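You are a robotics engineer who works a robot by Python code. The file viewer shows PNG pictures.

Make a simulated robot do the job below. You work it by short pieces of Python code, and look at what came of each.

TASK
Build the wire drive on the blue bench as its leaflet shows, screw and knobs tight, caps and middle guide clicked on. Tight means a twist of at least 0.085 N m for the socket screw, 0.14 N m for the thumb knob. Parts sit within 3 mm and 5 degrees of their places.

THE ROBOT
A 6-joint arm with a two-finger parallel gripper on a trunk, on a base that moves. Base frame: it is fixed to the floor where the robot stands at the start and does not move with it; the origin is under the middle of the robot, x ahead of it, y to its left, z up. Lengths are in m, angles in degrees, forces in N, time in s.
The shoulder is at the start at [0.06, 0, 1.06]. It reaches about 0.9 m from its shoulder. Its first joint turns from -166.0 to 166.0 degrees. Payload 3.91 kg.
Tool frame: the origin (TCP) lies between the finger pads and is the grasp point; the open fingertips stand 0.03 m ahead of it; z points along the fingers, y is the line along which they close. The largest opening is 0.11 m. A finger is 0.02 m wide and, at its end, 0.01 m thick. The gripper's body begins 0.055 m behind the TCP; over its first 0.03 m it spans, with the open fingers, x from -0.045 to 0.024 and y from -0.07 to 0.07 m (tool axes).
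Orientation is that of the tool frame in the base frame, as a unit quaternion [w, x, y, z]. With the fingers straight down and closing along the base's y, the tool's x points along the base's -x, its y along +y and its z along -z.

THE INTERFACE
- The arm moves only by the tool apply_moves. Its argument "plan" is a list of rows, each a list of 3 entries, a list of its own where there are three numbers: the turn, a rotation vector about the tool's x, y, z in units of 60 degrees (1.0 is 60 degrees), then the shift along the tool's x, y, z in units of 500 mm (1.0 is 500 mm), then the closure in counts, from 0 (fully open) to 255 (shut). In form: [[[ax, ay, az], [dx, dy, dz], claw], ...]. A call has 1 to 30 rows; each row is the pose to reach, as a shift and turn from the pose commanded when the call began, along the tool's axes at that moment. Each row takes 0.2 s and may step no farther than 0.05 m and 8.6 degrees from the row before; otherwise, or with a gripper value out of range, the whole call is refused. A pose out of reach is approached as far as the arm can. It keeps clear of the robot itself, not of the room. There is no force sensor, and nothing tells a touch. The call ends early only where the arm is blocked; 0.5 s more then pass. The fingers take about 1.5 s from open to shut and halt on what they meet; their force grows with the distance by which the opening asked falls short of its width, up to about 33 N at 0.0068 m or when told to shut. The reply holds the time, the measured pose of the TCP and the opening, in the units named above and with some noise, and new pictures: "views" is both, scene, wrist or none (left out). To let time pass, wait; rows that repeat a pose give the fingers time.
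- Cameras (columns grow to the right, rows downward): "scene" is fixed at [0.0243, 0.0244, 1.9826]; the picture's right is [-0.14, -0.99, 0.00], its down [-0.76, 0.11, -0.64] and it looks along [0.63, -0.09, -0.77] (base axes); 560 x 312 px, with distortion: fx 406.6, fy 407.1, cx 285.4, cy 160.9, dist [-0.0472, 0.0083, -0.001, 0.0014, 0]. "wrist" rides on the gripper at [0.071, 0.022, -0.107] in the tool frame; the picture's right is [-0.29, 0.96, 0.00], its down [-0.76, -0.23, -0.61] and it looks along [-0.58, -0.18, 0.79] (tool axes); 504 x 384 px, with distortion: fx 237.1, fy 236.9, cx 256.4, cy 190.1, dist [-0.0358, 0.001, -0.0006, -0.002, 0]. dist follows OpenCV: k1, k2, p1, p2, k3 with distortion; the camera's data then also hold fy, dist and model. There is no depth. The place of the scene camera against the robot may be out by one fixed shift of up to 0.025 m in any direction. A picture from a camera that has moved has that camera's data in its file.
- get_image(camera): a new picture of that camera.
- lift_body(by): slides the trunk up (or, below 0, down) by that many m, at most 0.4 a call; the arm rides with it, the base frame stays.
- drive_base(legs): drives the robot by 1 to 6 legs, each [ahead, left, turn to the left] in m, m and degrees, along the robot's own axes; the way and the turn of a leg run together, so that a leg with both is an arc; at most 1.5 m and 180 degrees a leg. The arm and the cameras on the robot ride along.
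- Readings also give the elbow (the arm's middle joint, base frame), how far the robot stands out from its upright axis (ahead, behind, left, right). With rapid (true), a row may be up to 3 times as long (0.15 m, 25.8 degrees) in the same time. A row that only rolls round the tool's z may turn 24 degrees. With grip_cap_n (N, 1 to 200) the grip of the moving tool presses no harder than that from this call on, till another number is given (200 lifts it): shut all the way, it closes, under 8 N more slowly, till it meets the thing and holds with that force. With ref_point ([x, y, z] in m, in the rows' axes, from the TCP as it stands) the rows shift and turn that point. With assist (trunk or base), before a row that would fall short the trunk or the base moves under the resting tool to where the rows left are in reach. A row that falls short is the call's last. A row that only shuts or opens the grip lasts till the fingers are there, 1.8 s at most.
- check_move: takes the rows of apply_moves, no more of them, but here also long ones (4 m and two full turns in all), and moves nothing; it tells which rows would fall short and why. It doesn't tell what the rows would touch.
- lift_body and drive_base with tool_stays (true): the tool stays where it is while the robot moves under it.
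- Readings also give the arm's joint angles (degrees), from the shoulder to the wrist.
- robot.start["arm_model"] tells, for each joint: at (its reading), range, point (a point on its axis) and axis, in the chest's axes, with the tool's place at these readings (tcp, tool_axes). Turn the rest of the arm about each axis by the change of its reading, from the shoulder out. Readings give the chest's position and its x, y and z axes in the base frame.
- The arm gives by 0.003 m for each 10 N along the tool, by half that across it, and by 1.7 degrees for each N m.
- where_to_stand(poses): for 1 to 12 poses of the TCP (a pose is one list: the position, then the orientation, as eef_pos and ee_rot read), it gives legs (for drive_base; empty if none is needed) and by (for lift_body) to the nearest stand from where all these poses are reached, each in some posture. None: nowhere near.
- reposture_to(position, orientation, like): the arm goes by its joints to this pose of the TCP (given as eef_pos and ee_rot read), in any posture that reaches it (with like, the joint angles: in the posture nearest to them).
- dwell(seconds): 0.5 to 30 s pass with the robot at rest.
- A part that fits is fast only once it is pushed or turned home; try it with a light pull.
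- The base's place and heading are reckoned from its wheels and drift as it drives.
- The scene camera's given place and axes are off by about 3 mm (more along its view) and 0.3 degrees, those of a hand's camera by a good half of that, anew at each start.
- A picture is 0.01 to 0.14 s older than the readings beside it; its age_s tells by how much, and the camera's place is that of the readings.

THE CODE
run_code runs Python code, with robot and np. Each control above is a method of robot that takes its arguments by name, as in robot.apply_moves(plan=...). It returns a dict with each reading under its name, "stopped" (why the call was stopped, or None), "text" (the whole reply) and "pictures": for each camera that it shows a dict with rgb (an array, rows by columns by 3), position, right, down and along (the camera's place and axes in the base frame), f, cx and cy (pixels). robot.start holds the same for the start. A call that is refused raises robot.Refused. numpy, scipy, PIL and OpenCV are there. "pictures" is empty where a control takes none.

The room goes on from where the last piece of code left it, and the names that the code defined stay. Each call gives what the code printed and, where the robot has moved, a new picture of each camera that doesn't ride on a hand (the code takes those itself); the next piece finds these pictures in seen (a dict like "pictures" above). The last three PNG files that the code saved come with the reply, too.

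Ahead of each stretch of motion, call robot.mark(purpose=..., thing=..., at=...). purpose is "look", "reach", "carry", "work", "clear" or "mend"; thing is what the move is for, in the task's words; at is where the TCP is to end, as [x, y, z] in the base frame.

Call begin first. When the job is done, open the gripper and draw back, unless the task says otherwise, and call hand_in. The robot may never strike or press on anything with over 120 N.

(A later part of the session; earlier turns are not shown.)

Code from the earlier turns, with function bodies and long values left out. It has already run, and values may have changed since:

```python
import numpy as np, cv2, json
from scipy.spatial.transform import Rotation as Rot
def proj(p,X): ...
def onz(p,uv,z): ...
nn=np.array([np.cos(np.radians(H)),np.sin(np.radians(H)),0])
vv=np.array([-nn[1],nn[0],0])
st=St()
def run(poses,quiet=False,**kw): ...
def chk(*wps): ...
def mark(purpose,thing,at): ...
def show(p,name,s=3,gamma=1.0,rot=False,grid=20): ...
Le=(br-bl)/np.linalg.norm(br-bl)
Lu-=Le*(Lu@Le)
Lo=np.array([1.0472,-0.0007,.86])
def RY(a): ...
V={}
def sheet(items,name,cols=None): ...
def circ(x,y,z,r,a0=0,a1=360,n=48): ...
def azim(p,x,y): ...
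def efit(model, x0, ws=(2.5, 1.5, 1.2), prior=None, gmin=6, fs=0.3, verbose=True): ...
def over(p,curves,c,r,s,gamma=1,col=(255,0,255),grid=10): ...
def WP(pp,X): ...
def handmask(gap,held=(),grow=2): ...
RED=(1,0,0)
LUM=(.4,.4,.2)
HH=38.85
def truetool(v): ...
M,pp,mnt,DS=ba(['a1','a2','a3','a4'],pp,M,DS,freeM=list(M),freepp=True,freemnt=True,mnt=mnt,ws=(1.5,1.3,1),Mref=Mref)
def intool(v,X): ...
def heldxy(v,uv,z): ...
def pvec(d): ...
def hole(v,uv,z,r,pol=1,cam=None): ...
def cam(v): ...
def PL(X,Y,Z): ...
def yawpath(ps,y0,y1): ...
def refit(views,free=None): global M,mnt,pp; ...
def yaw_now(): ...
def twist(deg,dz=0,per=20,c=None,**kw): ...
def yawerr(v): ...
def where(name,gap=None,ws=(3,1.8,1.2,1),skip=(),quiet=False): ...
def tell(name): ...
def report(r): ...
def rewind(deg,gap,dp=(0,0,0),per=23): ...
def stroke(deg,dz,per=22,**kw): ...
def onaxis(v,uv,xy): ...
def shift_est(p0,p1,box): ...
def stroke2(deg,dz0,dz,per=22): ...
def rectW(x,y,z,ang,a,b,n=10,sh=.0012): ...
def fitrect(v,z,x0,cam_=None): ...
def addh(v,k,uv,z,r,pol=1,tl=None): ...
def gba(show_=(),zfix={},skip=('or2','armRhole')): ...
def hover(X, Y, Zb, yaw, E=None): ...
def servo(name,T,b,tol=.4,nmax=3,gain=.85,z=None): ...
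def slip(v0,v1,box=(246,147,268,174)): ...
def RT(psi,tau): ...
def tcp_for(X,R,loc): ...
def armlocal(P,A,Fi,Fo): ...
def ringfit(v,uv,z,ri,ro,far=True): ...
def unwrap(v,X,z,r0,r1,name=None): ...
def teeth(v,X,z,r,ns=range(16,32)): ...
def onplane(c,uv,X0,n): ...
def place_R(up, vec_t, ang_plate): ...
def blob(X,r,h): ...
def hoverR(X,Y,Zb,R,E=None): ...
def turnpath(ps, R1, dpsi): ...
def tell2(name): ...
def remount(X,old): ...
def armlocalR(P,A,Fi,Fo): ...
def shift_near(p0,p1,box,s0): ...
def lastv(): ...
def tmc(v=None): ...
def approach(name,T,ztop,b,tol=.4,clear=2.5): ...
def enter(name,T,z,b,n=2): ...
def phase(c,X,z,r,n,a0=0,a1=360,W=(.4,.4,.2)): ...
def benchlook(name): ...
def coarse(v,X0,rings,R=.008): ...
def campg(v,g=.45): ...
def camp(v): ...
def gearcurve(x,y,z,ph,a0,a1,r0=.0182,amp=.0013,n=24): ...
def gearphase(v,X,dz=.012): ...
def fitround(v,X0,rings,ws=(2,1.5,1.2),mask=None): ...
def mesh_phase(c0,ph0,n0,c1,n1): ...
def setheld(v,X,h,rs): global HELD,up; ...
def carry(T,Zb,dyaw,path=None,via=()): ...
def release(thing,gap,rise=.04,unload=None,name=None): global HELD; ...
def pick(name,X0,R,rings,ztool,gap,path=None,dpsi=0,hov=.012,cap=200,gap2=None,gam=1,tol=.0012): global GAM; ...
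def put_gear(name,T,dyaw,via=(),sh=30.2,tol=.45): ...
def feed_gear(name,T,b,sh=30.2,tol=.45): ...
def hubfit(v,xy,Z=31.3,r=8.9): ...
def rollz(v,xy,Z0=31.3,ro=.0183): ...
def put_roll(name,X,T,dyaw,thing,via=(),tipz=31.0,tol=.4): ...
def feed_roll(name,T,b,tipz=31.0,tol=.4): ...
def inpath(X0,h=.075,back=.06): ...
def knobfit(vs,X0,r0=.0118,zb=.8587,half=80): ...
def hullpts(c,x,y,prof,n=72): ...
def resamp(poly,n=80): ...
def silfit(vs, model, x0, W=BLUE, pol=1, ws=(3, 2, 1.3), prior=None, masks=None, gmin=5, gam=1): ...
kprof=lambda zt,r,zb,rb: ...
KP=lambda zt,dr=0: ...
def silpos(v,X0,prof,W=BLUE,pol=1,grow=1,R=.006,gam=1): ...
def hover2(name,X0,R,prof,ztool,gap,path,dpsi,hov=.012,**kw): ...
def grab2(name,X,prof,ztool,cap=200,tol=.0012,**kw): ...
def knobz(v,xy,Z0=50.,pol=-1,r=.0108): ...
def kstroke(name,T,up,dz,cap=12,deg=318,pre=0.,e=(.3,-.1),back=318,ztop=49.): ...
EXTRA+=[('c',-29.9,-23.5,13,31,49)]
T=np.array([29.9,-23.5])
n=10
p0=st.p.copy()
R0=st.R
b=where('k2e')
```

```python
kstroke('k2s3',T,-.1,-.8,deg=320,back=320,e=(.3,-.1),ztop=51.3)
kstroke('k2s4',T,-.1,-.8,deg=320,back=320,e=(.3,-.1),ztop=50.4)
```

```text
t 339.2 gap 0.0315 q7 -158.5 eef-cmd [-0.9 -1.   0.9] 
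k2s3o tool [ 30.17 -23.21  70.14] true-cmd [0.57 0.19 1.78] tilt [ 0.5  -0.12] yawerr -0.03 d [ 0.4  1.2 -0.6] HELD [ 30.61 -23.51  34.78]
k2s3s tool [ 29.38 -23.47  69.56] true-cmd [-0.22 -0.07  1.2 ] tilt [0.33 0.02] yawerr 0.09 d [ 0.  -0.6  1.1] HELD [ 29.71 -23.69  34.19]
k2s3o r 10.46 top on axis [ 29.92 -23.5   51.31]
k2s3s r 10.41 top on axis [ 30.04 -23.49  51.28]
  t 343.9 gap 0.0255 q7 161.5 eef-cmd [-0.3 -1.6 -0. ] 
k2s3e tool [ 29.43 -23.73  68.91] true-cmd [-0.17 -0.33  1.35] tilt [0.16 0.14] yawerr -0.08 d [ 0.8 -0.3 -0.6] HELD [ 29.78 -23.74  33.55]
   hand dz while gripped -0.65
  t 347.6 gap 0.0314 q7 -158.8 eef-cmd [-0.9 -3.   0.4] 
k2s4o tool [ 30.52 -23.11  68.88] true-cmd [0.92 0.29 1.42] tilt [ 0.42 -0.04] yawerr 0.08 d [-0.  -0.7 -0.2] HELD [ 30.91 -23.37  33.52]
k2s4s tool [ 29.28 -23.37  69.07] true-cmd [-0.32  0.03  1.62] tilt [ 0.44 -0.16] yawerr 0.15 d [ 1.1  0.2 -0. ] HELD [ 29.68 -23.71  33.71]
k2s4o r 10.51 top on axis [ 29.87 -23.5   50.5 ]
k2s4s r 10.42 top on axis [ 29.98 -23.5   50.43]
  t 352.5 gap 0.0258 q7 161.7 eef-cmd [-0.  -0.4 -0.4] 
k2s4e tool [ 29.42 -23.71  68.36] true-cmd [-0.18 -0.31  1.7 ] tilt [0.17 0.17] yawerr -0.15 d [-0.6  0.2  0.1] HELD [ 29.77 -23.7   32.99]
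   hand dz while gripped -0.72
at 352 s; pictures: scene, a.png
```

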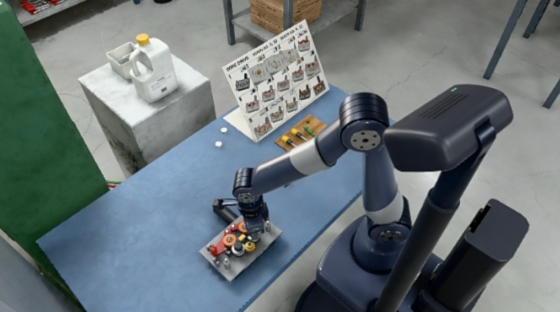

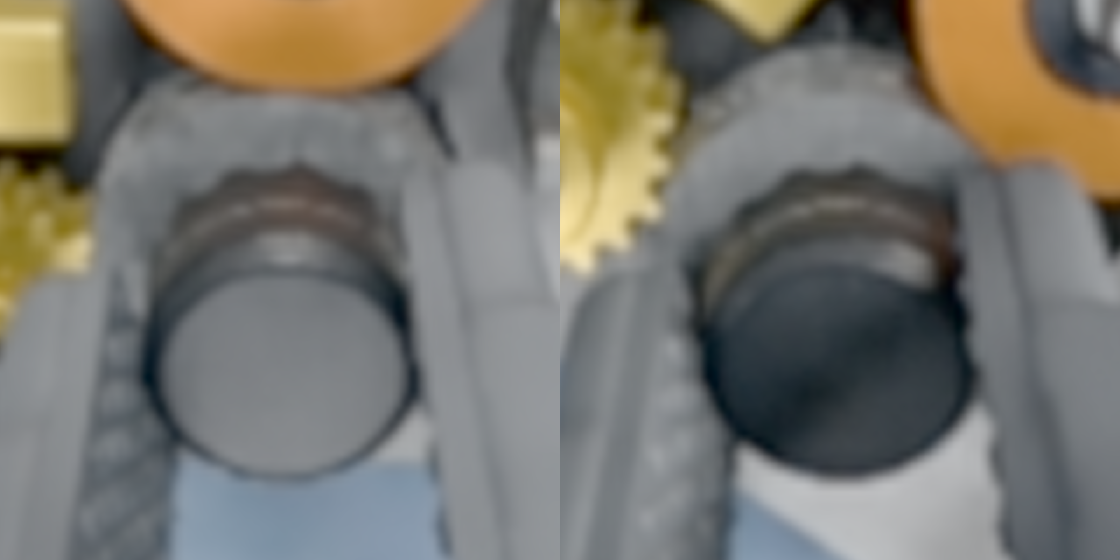

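```python
kstroke('k2s5',T,-.05,-.6,cap=22,deg=290,back=320,e=(.3,-.1),ztop=49.5)
print(st.last['joint angles'],V['k2s5s']['read']['joint angles'])
```

```text
t 356.2 gap 0.0317 q7 -158.3 eef-cmd [ 0.4 -1.2  0.6] 
k2s5o tool [ 30.35 -23.28  68.11] true-cmd [0.75 0.12 1.5 ] tilt [ 0.74 -0.  ] yawerr 0.01 d [-0.1  0.3 -0.9] HELD [ 30.93 -23.52  32.75]
k2s5s tool [ 29.5  -23.53  67.66] true-cmd [-0.1  -0.13  1.05] tilt [ 0.19 -0.1 ] yawerr 0.15 d [ 0.3 -0.3 -0. ] HELD [ 29.74 -23.83  32.3 ]
k2s5o r 10.48 top on axis [ 29.91 -23.5   49.59]
k2s5s r 10.41 top on axis [ 29.97 -23.5   49.44]
  t 360.5 gap 0.0252 q7 131.5 eef-cmd [-1.3 -0.9  0.7] 
k2s5e tool [ 30.16 -24.13  67.98] true-cmd [ 0.56 -0.73  1.97] tilt [-0.02  0.38] yawerr 0.18 d [0.2 0.3 0.1] HELD [ 30.41 -23.86  32.61]
   hand dz while gripped 0.31
[-38.8, 23.2, 0.0, 104.6, -0.4, 51.9, 131.5] [-38.7, 23.4, 0.0, 104.4, 0.0, 52.2, -158.9]
at 361 s; pictures: scene, a.png
```

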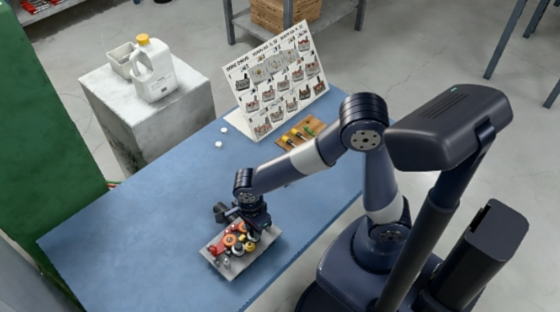

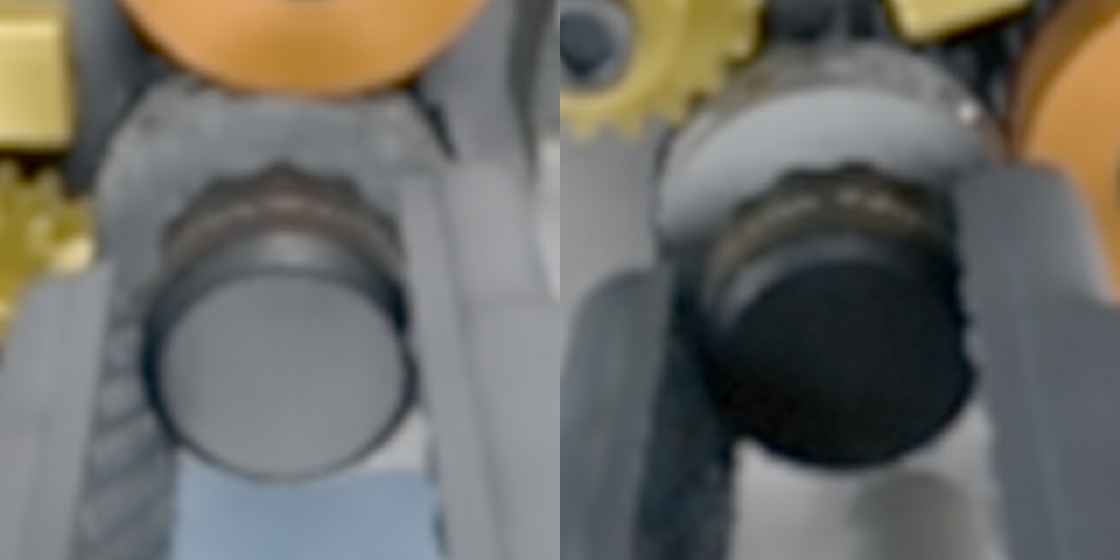

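```python
twist(-12,0,per=4);where('k2s6e')
sheet([over(cam(v),[],(257,150),40,7,.55,grid=0) for v in ['k2s5e','k2s6e']],'a.png')
```

```text
t 361.5 gap 0.0252 q7 143.4 eef-cmd [-1.9 -0.1  0.8] 
k2s6e tool [ 28.94 -23.9   68.2 ] true-cmd [-0.66 -0.5   2.19] tilt [0.17 0.37] yawerr 0.46 d [-0.4 -0.4  0.2] HELD [ 29.32 -23.69  32.84]
at 361 s; pictures: scene, a.png
```

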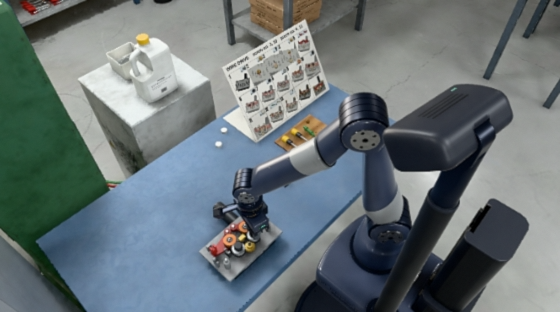

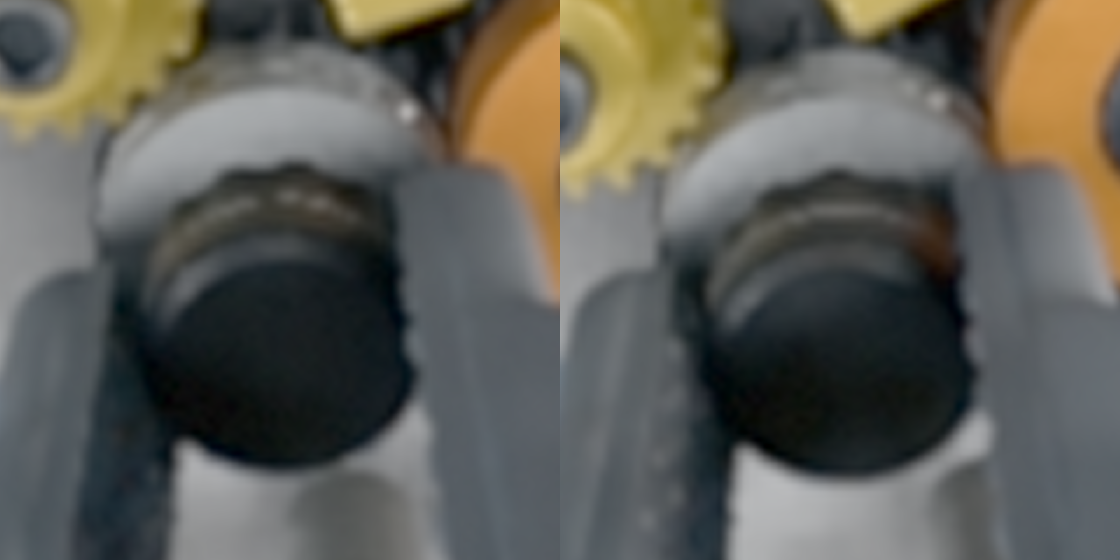

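```python
release('thumb knob',.036,rise=.035,unload=0,name='k2r')
EXTRA+=[('c',29.9,-23.5,13,31,49)]
def seen_in(K,m=14):
    vis=[]
    for v in V:
        if V[v]['rgb'].shape[1]!=504 or 'read' not in V[v]: continue
        c=camp(v) if v in DS else cam(v);u=proj(c,K);d=K-c['position']
        if d@c['along']>0.55*np.linalg.norm(d) and m<u[0]<504-m and m<u[1]<384-m and handmask(V[v]['read']['finger_gap'],grow=6)[int(u[1]),int(u[0])]==0: vis.append((round(float(np.linalg.norm(d)),3),v,v in DS))
    return sorted(vis)
C1=np.array([1.123,.113,.87]);C2=np.array([1.0516,.1324,.87])
print(seen_in(C1));print(seen_in(C2))
```

```text
k2r tool [ 31.42 -23.47 102.42] true-cmd [ 1.82 -0.07  1.41] tilt [0.22 0.28] yawerr -0.09 d [-1.1  1.  -0.4]
[(0.244, 'f1h', True), (0.274, 'l3', True), (0.274, 'l4', False), (0.292, 'l2', True), (0.295, 'l5', False), (0.333, 'l1', True)]
[(0.212, 'l3', True), (0.212, 'l4', False), (0.234, 'l2', True), (0.236, 'l5', False), (0.243, 'g1g', True), (0.245, 'g1d', True), (0.259, 'g1h', True), (0.283, 'l1', True), (0.358, 'p1', True), (0.556, 's11', True)]
at 363 s; pictures: scene
```

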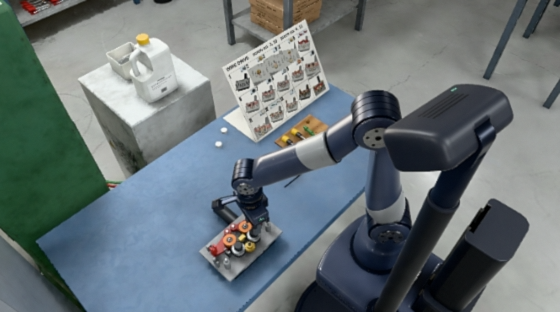

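```python
it=[(C1,v) for v in ['f1h','l3','l2','l1']]+[(C2,v) for v in ['l3','l2','g1g','g1h']]
sheet([over(cam(v),[],proj(camp(v),K),30,7,1,grid=10) for K,v in it],'a.png',cols=4)
show(V['l1'],'b.png',3)
```

```text
at 363 s; pictures: a.png, b.png
```

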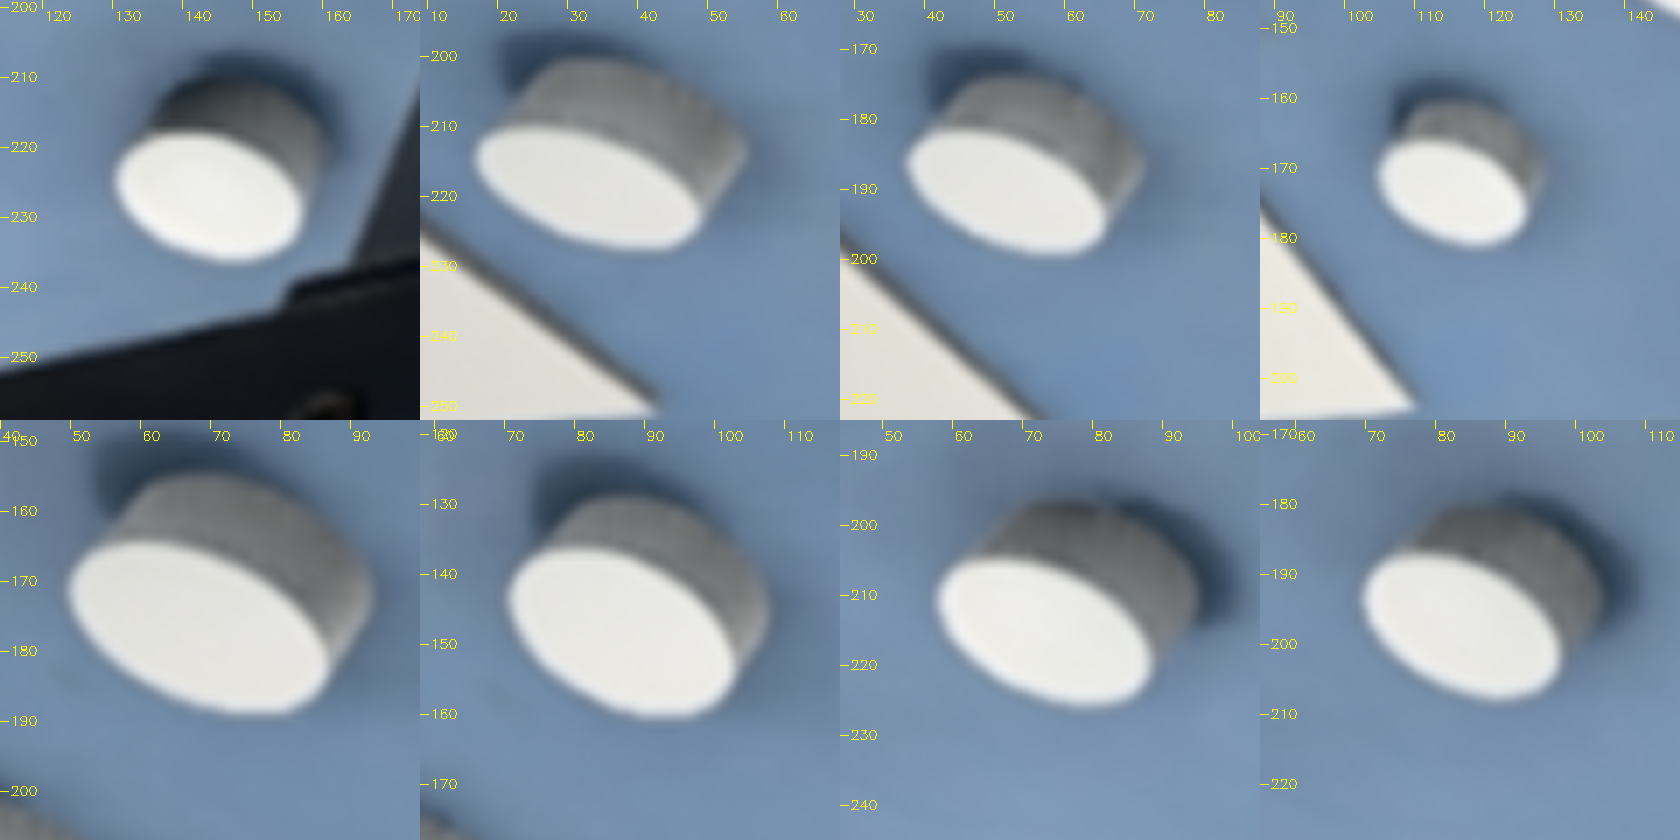

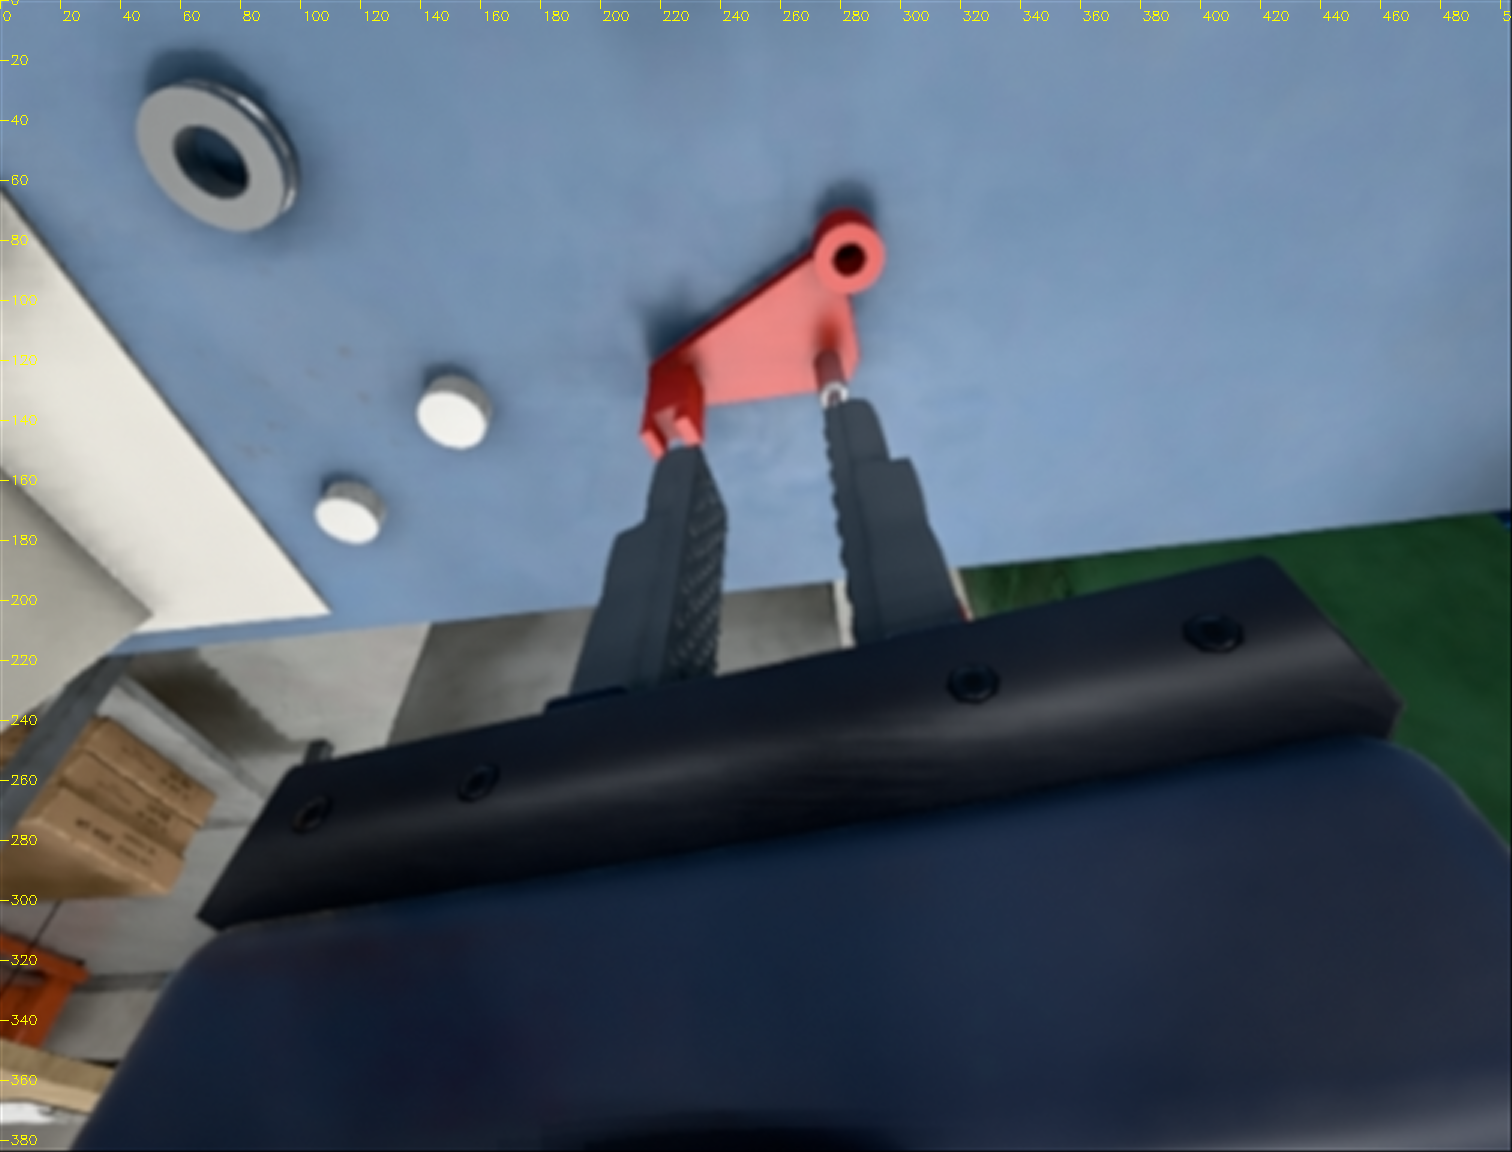

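```python
def capfit(vs,X0):
    cs=[camp(v) for v in vs];az=[azim(c,*X0[:2]) for c in cs]
    def m(x,bot=True):
        o=[(c,circ(x[0],x[1],x[2],x[3],0,354,60),dict(W=RED,pol=1)) for c in cs]
        if bot: o+=[(c,circ(x[0],x[1],x[2]-x[4],x[3],a-65,a+65,20),dict(W=(1,0,-1),pol=1,wt=.5)) for c,a in zip(cs,az)]
        return o
    x=efit(lambda x:m(np.r_[x,0],False),[X0[0],X0[1],X0[2],.0116],ws=(5,3,2,1.2));x=efit(m,np.r_[x,.012],ws=(2,1.5,1.2))
    n=len(cs);it=m(x);return x,[over(cam(v),[],proj(c,x[:3]),30,7,1,grid=0) if 0 else over(c,[it[i][1][::2],it[n+i][1]],proj(c,x[:3]),30,7,1,grid=0) for i,(v,c) in enumerate(zip(vs,cs))]
xa,i1=capfit(['f1h','l3','l2','l1'],C1);print(xa)
xb,i2=capfit(['l3','l2','g1g','g1h','g1d','l1'],C2);print(xb)
sheet(i1+i2[:4],'a.png',cols=4)
c=camp('l1');print('foot corner',onz(c,(110,204),.862),'foot edge',onz(c,(0,64),.862))
print('leaflet',Lo,Le,Lu,'HH',HH,'nn',nn,'vv',vv)
for K in (xa,xb):
    d=K[:3]-Lo;print('along leaflet',d@Le,'depth',d@nn,'from shoulder',np.hypot(K[0]-.545,K[1]+.318),np.degrees(np.arctan2(K[1]+.318,K[0]-.545)))
print(pp, st.last['chest position'],st.last['trunk travel left (down, up)'])
```

```text
rms 0.44 n 240
rms 0.384 n 320
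[1.1203 0.1086 0.8708 0.0117 0.0109]
rms 0.42 n 322
rms 0.366 n 431
[1.0522 0.1316 0.8702 0.0117 0.0109]
foot corner [1.1941 0.1109 0.862 ] foot edge [ 1.0458 -0.0054  0.862 ]
leaflet [ 1.0472 -0.0007  0.86  ] [ 0.6107 -0.7919  0.    ] [0.3931 0.3031 0.8681] HH 38.85 nn [0.7771 0.6293 0.    ] vv [-0.6293  0.7771  0.    ]
along leaflet -0.041921509505834696 depth 0.12557559516433772 from shoulder 0.7161918744930853 36.55834053392971
along leaflet -0.10175644399043574 depth 0.08715362068173625 from shoulder 0.67779526843675 41.55837798938424
[0.6192 0.0777 0.9046 0.6791] [0.4973, -0.3546, 1.0599] [-0.5, 0.09]
at 363 s; pictures: a.png
```

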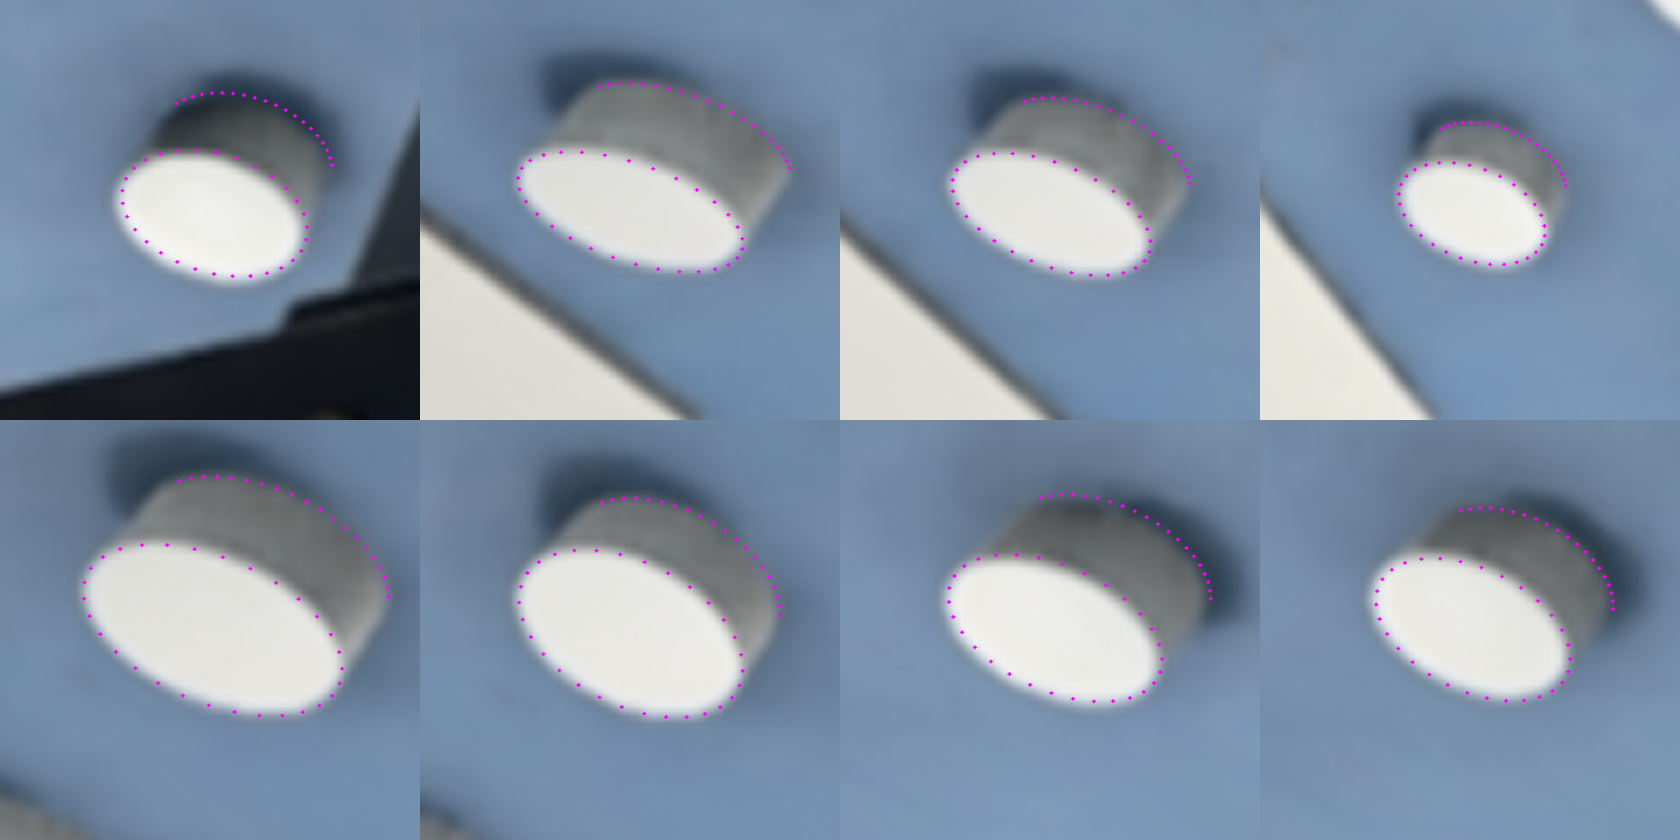

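```python
CAP2=np.array([1.0522,.1316,.8700]);CAP1=np.array([1.1207,.1090,.8700])
def tryreach(ps,R,dpsi):
    return chk(*turnpath(ps,R,dpsi))
for dx in (0,.01,.02):
    K=CAP2+nn*dx;print('cap2 +',dx,tryreach([K+[0,0,.06],K+[0,0,.0215]],RY(0),-yaw_now()))
for psi,tau in ((-72,27),(-68,25),(-65,27)):
  for dx in (0,.012,.024):
    R=RT(psi,tau);K=CAP1+nn*dx;tg=tcp_for(K,R,[.003,0,.022]);print('cap1',psi,tau,dx,tryreach([tg+[0,0,.03]+vv*.05,tg+[0,0,.02],tg],R,psi-yaw_now()))
print(RT(-72,27).apply([0,0,-1])@np.c_[-vv,nn,[0,0,1]])
print(robot.start['arm_model'])
```

```text
cap2 + 0 every row is in reach
cap2 + 0.01 every row is in reach
cap2 + 0.02 every row is in reach
cap1 -72 27 0 would fall short: row 1 (row 1: joint 3 at its end (1 is at the shoulder); short by 0.007 m and 0.0 degrees; another posture of the arm reaches the last pose; with assist the robot looks for a place from which the rows are in reach)
cap1 -72 27 0.012 would fall short: row 1, 2 (row 1: joint 3 at its end (1 is at the shoulder); short by 0.023 m and 2.0 degrees; another posture of the arm reaches the last pose; with assist the robot looks for a place from which the rows are in reach)
cap1 -72 27 0.024 would fall short: row 1, 2, 3 (row 1: joint 3 at its end (1 is at the shoulder); short by 0.036 m and 2.0 degrees; no clear posture reaches the last pose from here; it does with the base 0.1 m ahead and 0.0 to the left; it does with the tool turned by [22.0, -15.0, 14.0] degrees about the base axes; with assist the robot looks for a place from which the rows are in reach)
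cap1 -68 25 0 every row is in reach
cap1 -68 25 0.012 would fall short: row 1, 2 (row 1: joint 3 at its end (1 is at the shoulder); short by 0.017 m and 1.0 degrees; another posture of the arm reaches the last pose; with assist the robot looks for a place from which the rows are in reach)
cap1 -68 25 0.024 would fall short: row 1, 2, 3 (row 1: joint 3 at its end (1 is at the shoulder); short by 0.033 m and 2.0 degrees; no clear posture reaches the last pose from here; it does with the base 0.1 m ahead and 0.0 to the left; it does with the tool turned by [24.0, -13.0, 13.0] degrees about the base axes; with assist the robot looks for a place from which the rows are in reach)
cap1 -65 27 0 every row is in reach
cap1 -65 27 0.012 would fall short: row 1 (row 1: joint 3 at its end (1 is at the shoulder); short by 0.01 m and 1.0 degrees; another posture of the arm reaches the last pose; with assist the robot looks for a place from which the rows are in reach)
cap1 -65 27 0.024 would fall short: row 1, 2 (row 1: joint 3 at its end (1 is at the shoulder); short by 0.025 m and 2.0 degrees; another posture of the arm reaches the last pose; with assist the robot looks for a place from which the rows are in reach)
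[-0.4321 -0.1392  0.891 ]
{'at': [17.52, 6.79, 0.0, 92.54, 0.0, 80.67, -17.53], 'range': [[-164.0, 164.0], [-84.0, 118.0], [0.0, 0.0], [2.0, 152.0], [-164.0, 164.0], [-115.0, 115.0], [-172.0, 172.0]], 'point': [[0.0598, -0.0002, -0.1655], [0.0597, -0.0003, 0.0002], [0.072, -0.0042, 0.1086], [0.0723, -0.0044, 0.3652], [0.1688, -0.0349, 0.3182], [0.3838, -0.1027, 0.2812], [0.3838, -0.1027, 0.2112]], 'axis': [[0.0002, 0.0003, -1.0], [0.3011, 0.9536, 0.0003], [0.0, 0.0, 0.0], [0.3011, 0.9536, 0.0003], [0.941, -0.2971, -0.1619], [0.3011, 0.9536, 0.0003], [0.0003, 0.0002, -1.0]], 'slides': [False, False, False, False, False, False, False], 'tcp': [0.3839, -0.1027, 0.0762], 'tool_axes': [[-1.0, -0.0002, -0.0003], [-0.0002, 1.0, 0.0002], [0.0003, 0.0002, -1.0]]}
at 363 s; pictures: scene
```

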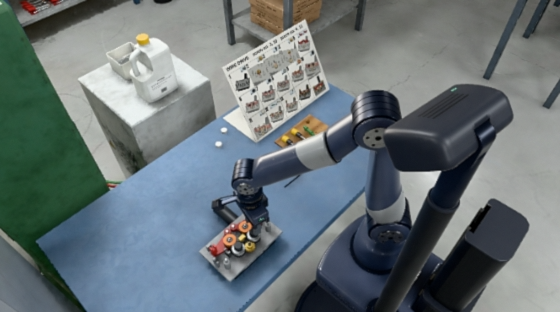

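```python
CR=[(.0117,dict(W=RED,pol=-1),None)]
mark('reach','white cap',CAP2+[0,0,.0215])
X=pick('c1',CAP2,RY(0),CR,.0215,.035,path=inpath(CAP2,h=.07),dpsi=-yaw_now(),cap=200)
print(X,st.last['finger_gap'],st.last['joint angles']);show(V['c1h'],'b.png',3)
```

```text
hover: part [1.0521 0.1324 0.87  ] moved [-0.1  0.8  0. ] r [11.54] err [-0.2 -0.3  2.7]
down: in tool [ 0.17 -0.4  21.95] r [11.52]
  t 369.0 gap 0.0218 q7 2.9 eef-cmd [-1.2 -0.4  1.1] 
grip: in tool [-0.3   0.28 22.08] r [11.57]
[1.0522 0.1323 0.87  ] 0.0218 [-2.2, 76.8, 0.0, 21.0, 0.0, 82.1, 2.9]
at 369 s; pictures: scene, a.png, b.png
```

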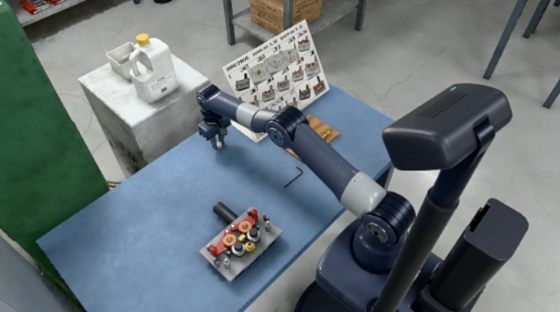

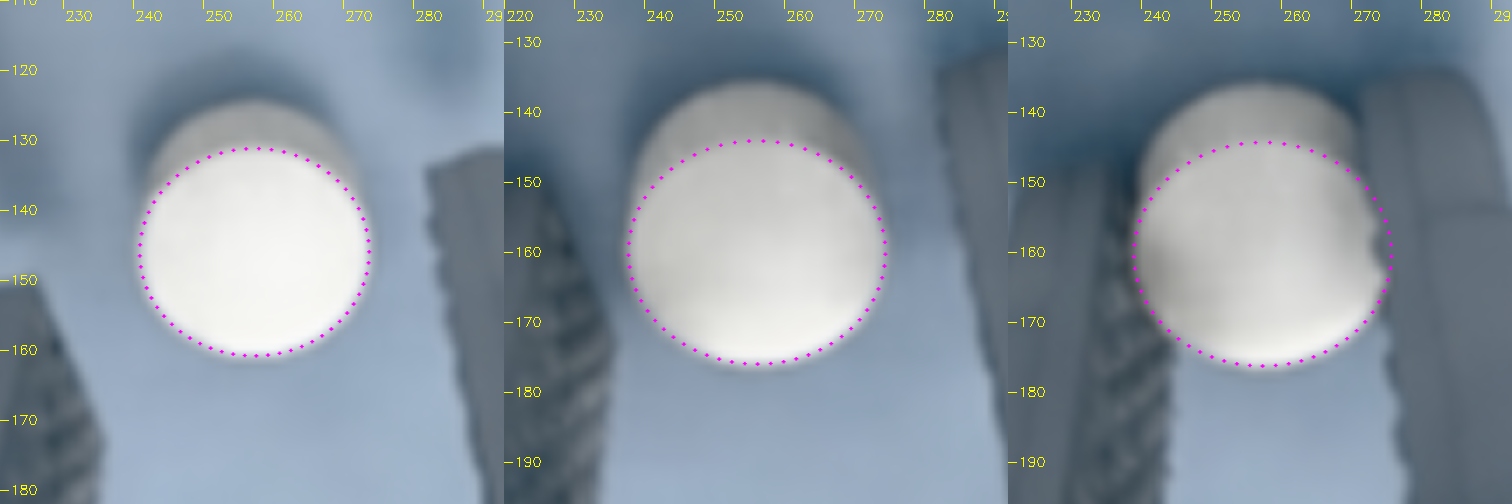

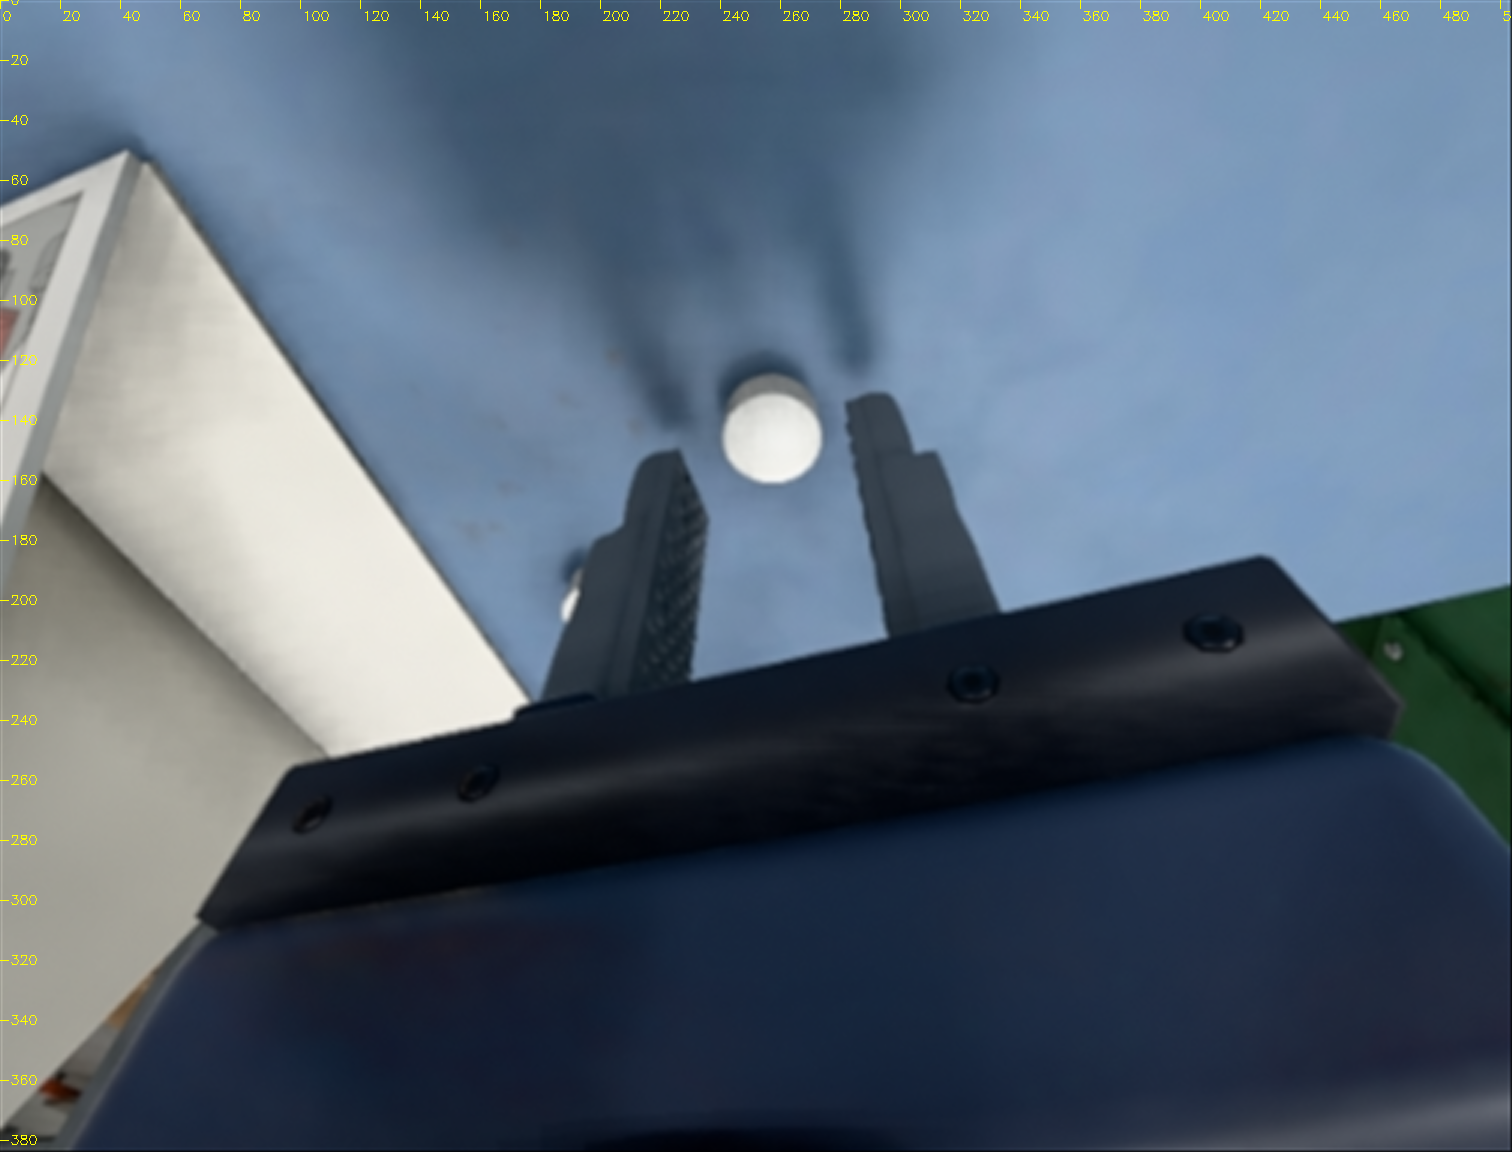

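```python
def studfit(vs,xy,Z=31.5,r=4.4):
    cs=[campg(v,.8) for v in vs];A=PL(xy[0],xy[1],Z)
    def m(x):
        o=[]
        for c in cs:
            a=azim(c,*A[:2]);o.append((c,circ(x[0],x[1],x[2],x[3],a-115,a+115,24),dict(W=LUM,pol=1)))
        return o
    x=efit(m,[A[0],A[1],A[2],r*1e-3],ws=(2,1.5,1.2),gmin=6);print(np.round(WP(pp,x[:3]),2),round(x[3]*1e3,2))
    return x,[over(cam(v) if 0 else c,[it[1][::2],circ(x[0],x[1],PL(0,0,39.1)[2],.002,0,330,12)],proj(c,x[:3]),16,9,1,grid=0) for v,c,it in zip(vs,cs,m(x))]
for xy in ((31,13.4),(-29.6,14.3)):
    print([(v,round(float(azim(camp(v),*PL(*xy,31)[:2])-HH+90))) for d,v,_ in seen_in(PL(xy[0],xy[1],33)) if v[0]=='k' or v=='o2r'])
xr,i1=studfit(['o2r','k1a','k1c','k1s4s','k2a','k2c','k2e','k2s4e','k2s6e','k2r'],(31,13.4))
xl,i2=studfit(['o2r','k1a','k1c','k1e','k1s4s','k1s4e','k2a','k2c','k2s4e','k2r'],(-29.6,14.3))
sheet(i1+i2,'a.png',cols=5)
```

```text
[('k2s5s', 96), ('k2s5o', 96), ('k2s3s', 96), ('k2s4o', 95), ('k2s4s', 97), ('k2s3o', 95), ('k2s2o', 94), ('k2s2s', 96), ('k2s4e', 159), ('k2c', 95), ('k2s3e', 159), ('k2s2e', 159), ('k2b', 97), ('k2b_0', 96), ('k2b_1', 95), ('k2b_2', 95), ('k2e', 160), ('k2s6e', 180), ('k2s5e', 191), ('k1s4o', 151), ('k1s4s', 150), ('k1s5o', 151), ('k1s5s', 151), ('k1s3o', 151), ('k1s3s', 150), ('k1s2s', 150), ('k2a', 98), ('k1c', 150), ('k1b_0', 150), ('k1b', 151), ('k1a', 151), ('k1d', -105), ('k1s5e', 173), ('k1s4e', 173), ('k1s3e', 173), ('k1e', 173), ('k1f', 173), ('k1s2e', 173), ('k1s6o', -115), ('k1s6s', -115), ('k2r', 179), ('o2r', 18), ('k1r', 216)]
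[('k2s6e', 187), ('k2s4e', 65), ('k2s5e', -129), ('k2s3e', 65), ('k1s5o', 104), ('k1s3o', 104), ('k1s4o', 101), ('k1s4s', 101), ('k1s5s', 103), ('k2e', 66), ('k2s2e', 65), ('k1s3s', 101), ('k1s2s', 102), ('k1c', 101), ('k1s5e', 167), ('k1s4e', 167), ('k1s3e', 167), ('k1b_0', 101), ('k1e', 167), ('k1f', 167), ('k1b', 102), ('k1s2e', 166), ('k2s5o', 34), ('k2s5s', 34), ('k2s3s', 34), ('k2s4o', 34), ('k2s4s', 34), ('k2s3o', 34), ('k2s2o', 33), ('k2s2s', 34), ('k1a', 102), ('k2c', 34), ('k2b', 34), ('k2b_0', 33), ('k2b_1', 34), ('k2b_2', 34), ('k2a', 35), ('k2r', 175), ('k1s6o', -86), ('k1s6s', -86)]
rms 0.226 n 240
[31.35 13.87 31.23] 4.86
rms 0.249 n 240
[-29.53  13.92  31.27] 4.8
at 369 s; pictures: a.png
```

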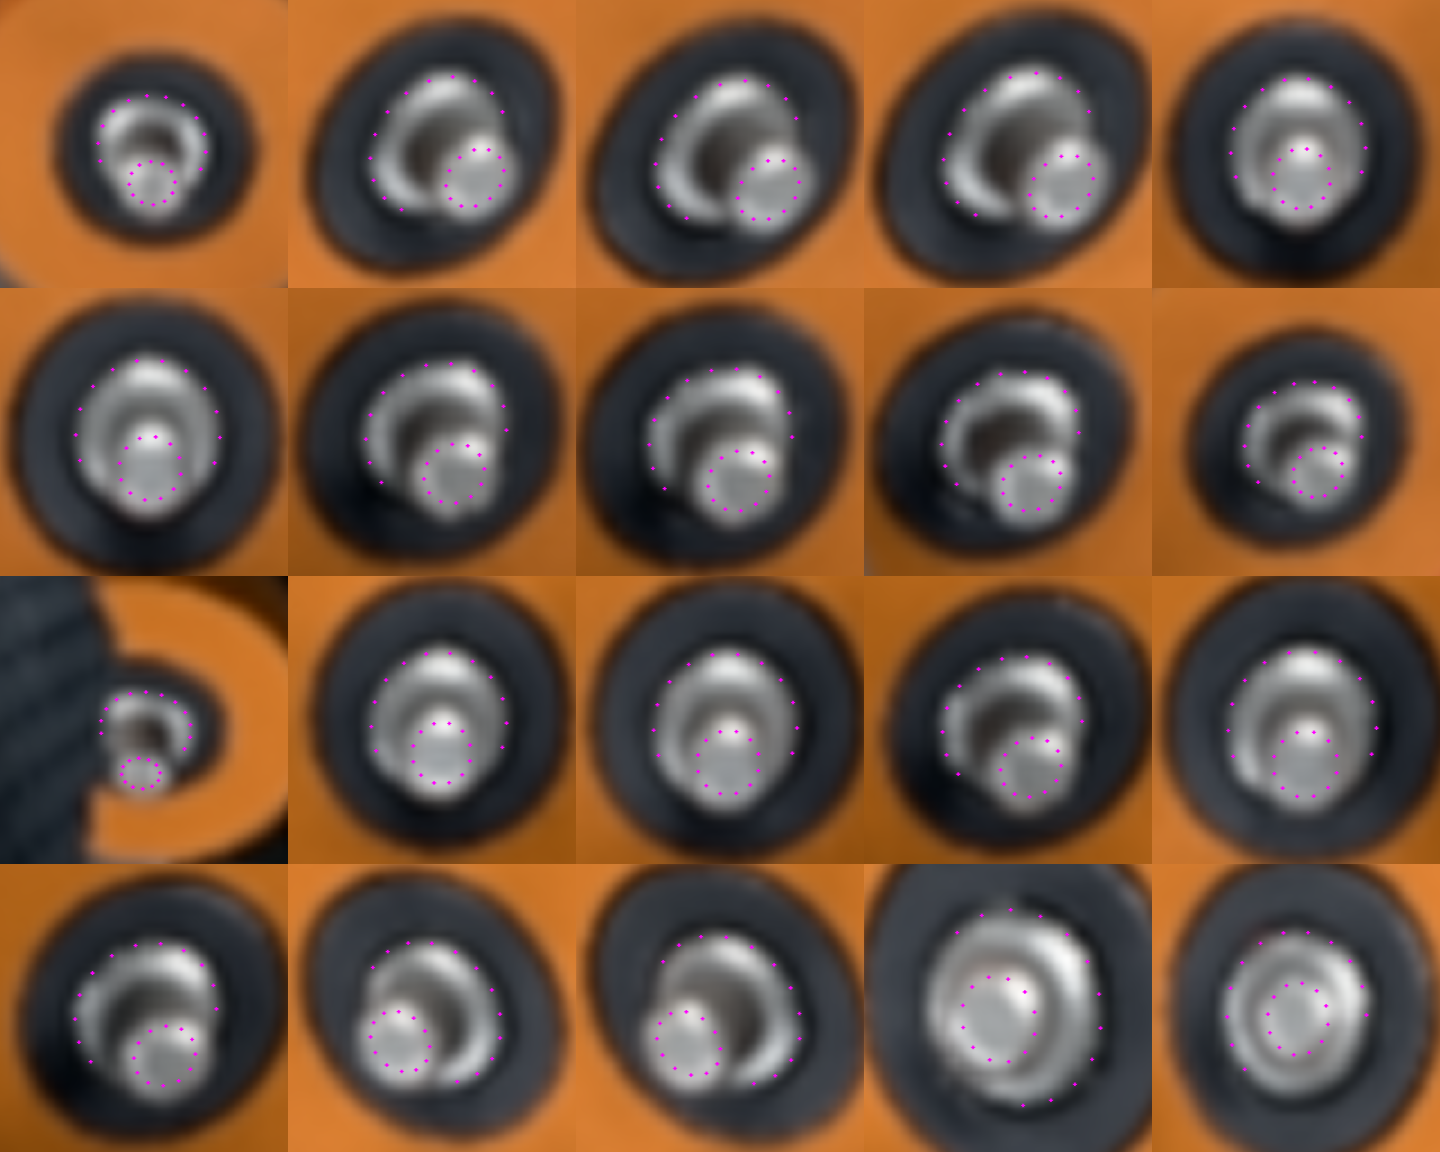

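```python
T=np.array([31.3,13.7])
setheld('c1g',X,.011,[(.0119,0,.011)])
mark('carry','white cap',PL(T[0],T[1],66))
d=PL(T[0],T[1],0)-st.p;d[2]=0;d/=np.linalg.norm(d)
carry(T,52,0,via=[st.p+[0,0,.07]+.06*d]);b=where('c1a')
show(V['c1a'],'a.png',3)
```

```text
c1a tool [31.71 11.67 83.91] true-cmd [ 1.36 -1.12  0.03] tilt [0.04 0.07] yawerr 0.04 d [ 0.2  0.3 -0.3] HELD [31.45 12.   50.83]
at 372 s; pictures: scene, a.png
```

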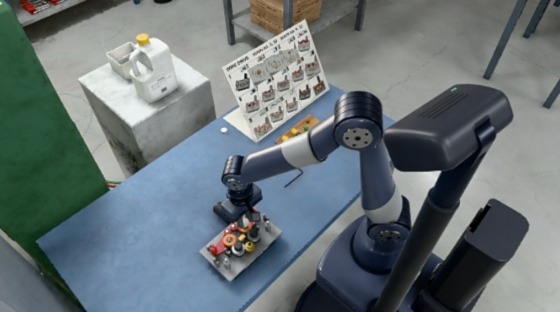

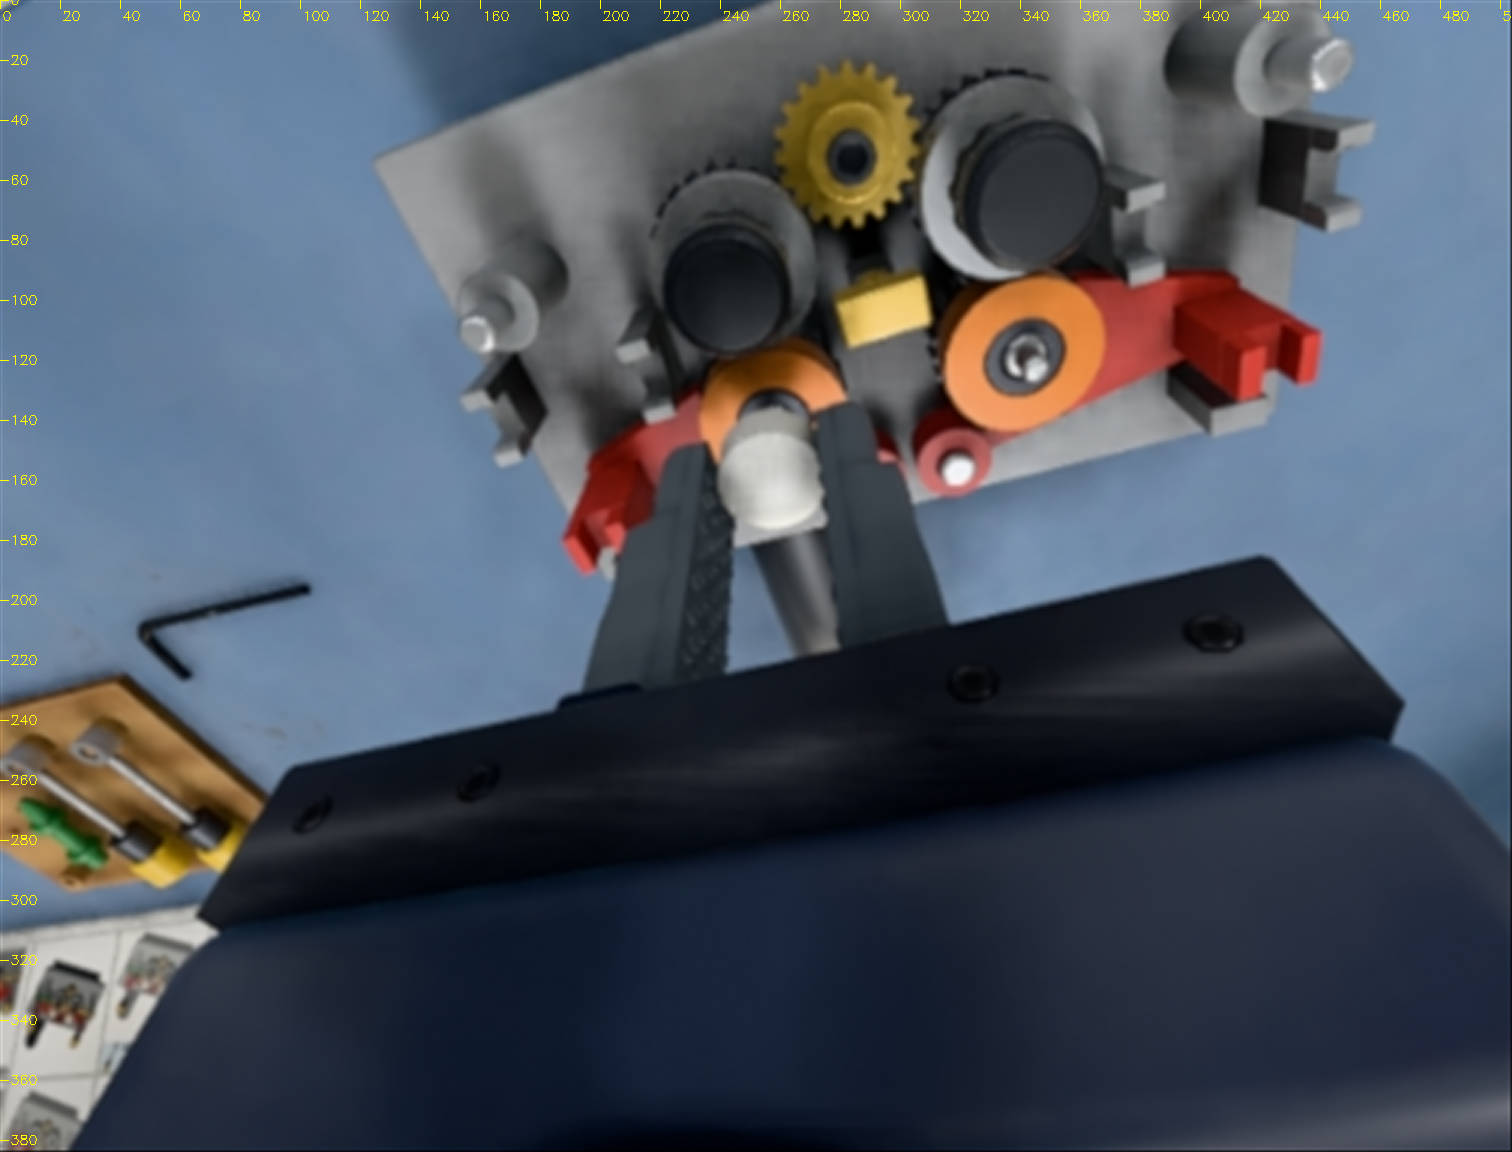

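```python
xl,i2=studfit(['c1a','k1s6o','k1s6s','k1a','k1e','k2c','k2r'],(-29.6,14.0))
xr,i1=studfit(['o2r','k1d','k1s6o','k1s6s','k1r','k2c','k2r'],(31.3,13.7));sheet(i2+i1,'b.png',cols=7)
T=np.array([.5*(31.3+WP(pp,xr[:3])[0]),.5*(13.7+WP(pp,xr[:3])[1])]);print(T)
b=approach('c1b',T,39.8,b,tol=.35)
b=enter('c1c',T,37.0,b)
sheet([over(cam(v),[],(257,150),40,7,.8,grid=0) for v in ['c1a','c1c']],'a.png')
```

```text
rms 0.408 n 168
[-29.58  13.95  31.31] 4.75
rms 0.395 n 166
[31.4  13.9  30.96] 4.7
[31.3475 13.8022]
c1b tool [31.01 13.85 75.71] true-cmd [ 0.69 -0.05  0.83] tilt [0.05 0.05] yawerr 0.03 d [ 0.4 -0.5 -0.5] HELD [30.75 14.17 42.63]
c1b_0 tool [30.99 13.8  75.65] true-cmd [0.23 0.18 1.5 ] tilt [0.06 0.02] yawerr 0.03 d [ 0.4 -0.4 -0.5] HELD [30.74 14.1  42.57]
c1b_1 tool [32.32 13.36 75.  ] true-cmd [ 1.1  -0.04  1.53] tilt [0.01 0.04] yawerr 0.06 d [-0.2 -0.7 -0.9] HELD [32.03 13.67 41.92]
c1b_2 tool [32.14 13.08 74.6 ] true-cmd [ 1.44 -0.41  1.35] tilt [0.02 0.05] yawerr 0.04 d [-0.2 -0.7 -0.8] HELD [31.87 13.41 41.52]
c1c tool [31.38 13.49 69.52] true-cmd [ 0.99 -0.24  0.8 ] tilt [-0.02  0.03] yawerr 0.05 d [-0.9  0.4 -0.4] HELD [31.08 13.8  36.45]
   z lag -0.55
at 375 s; pictures: scene, a.png
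```

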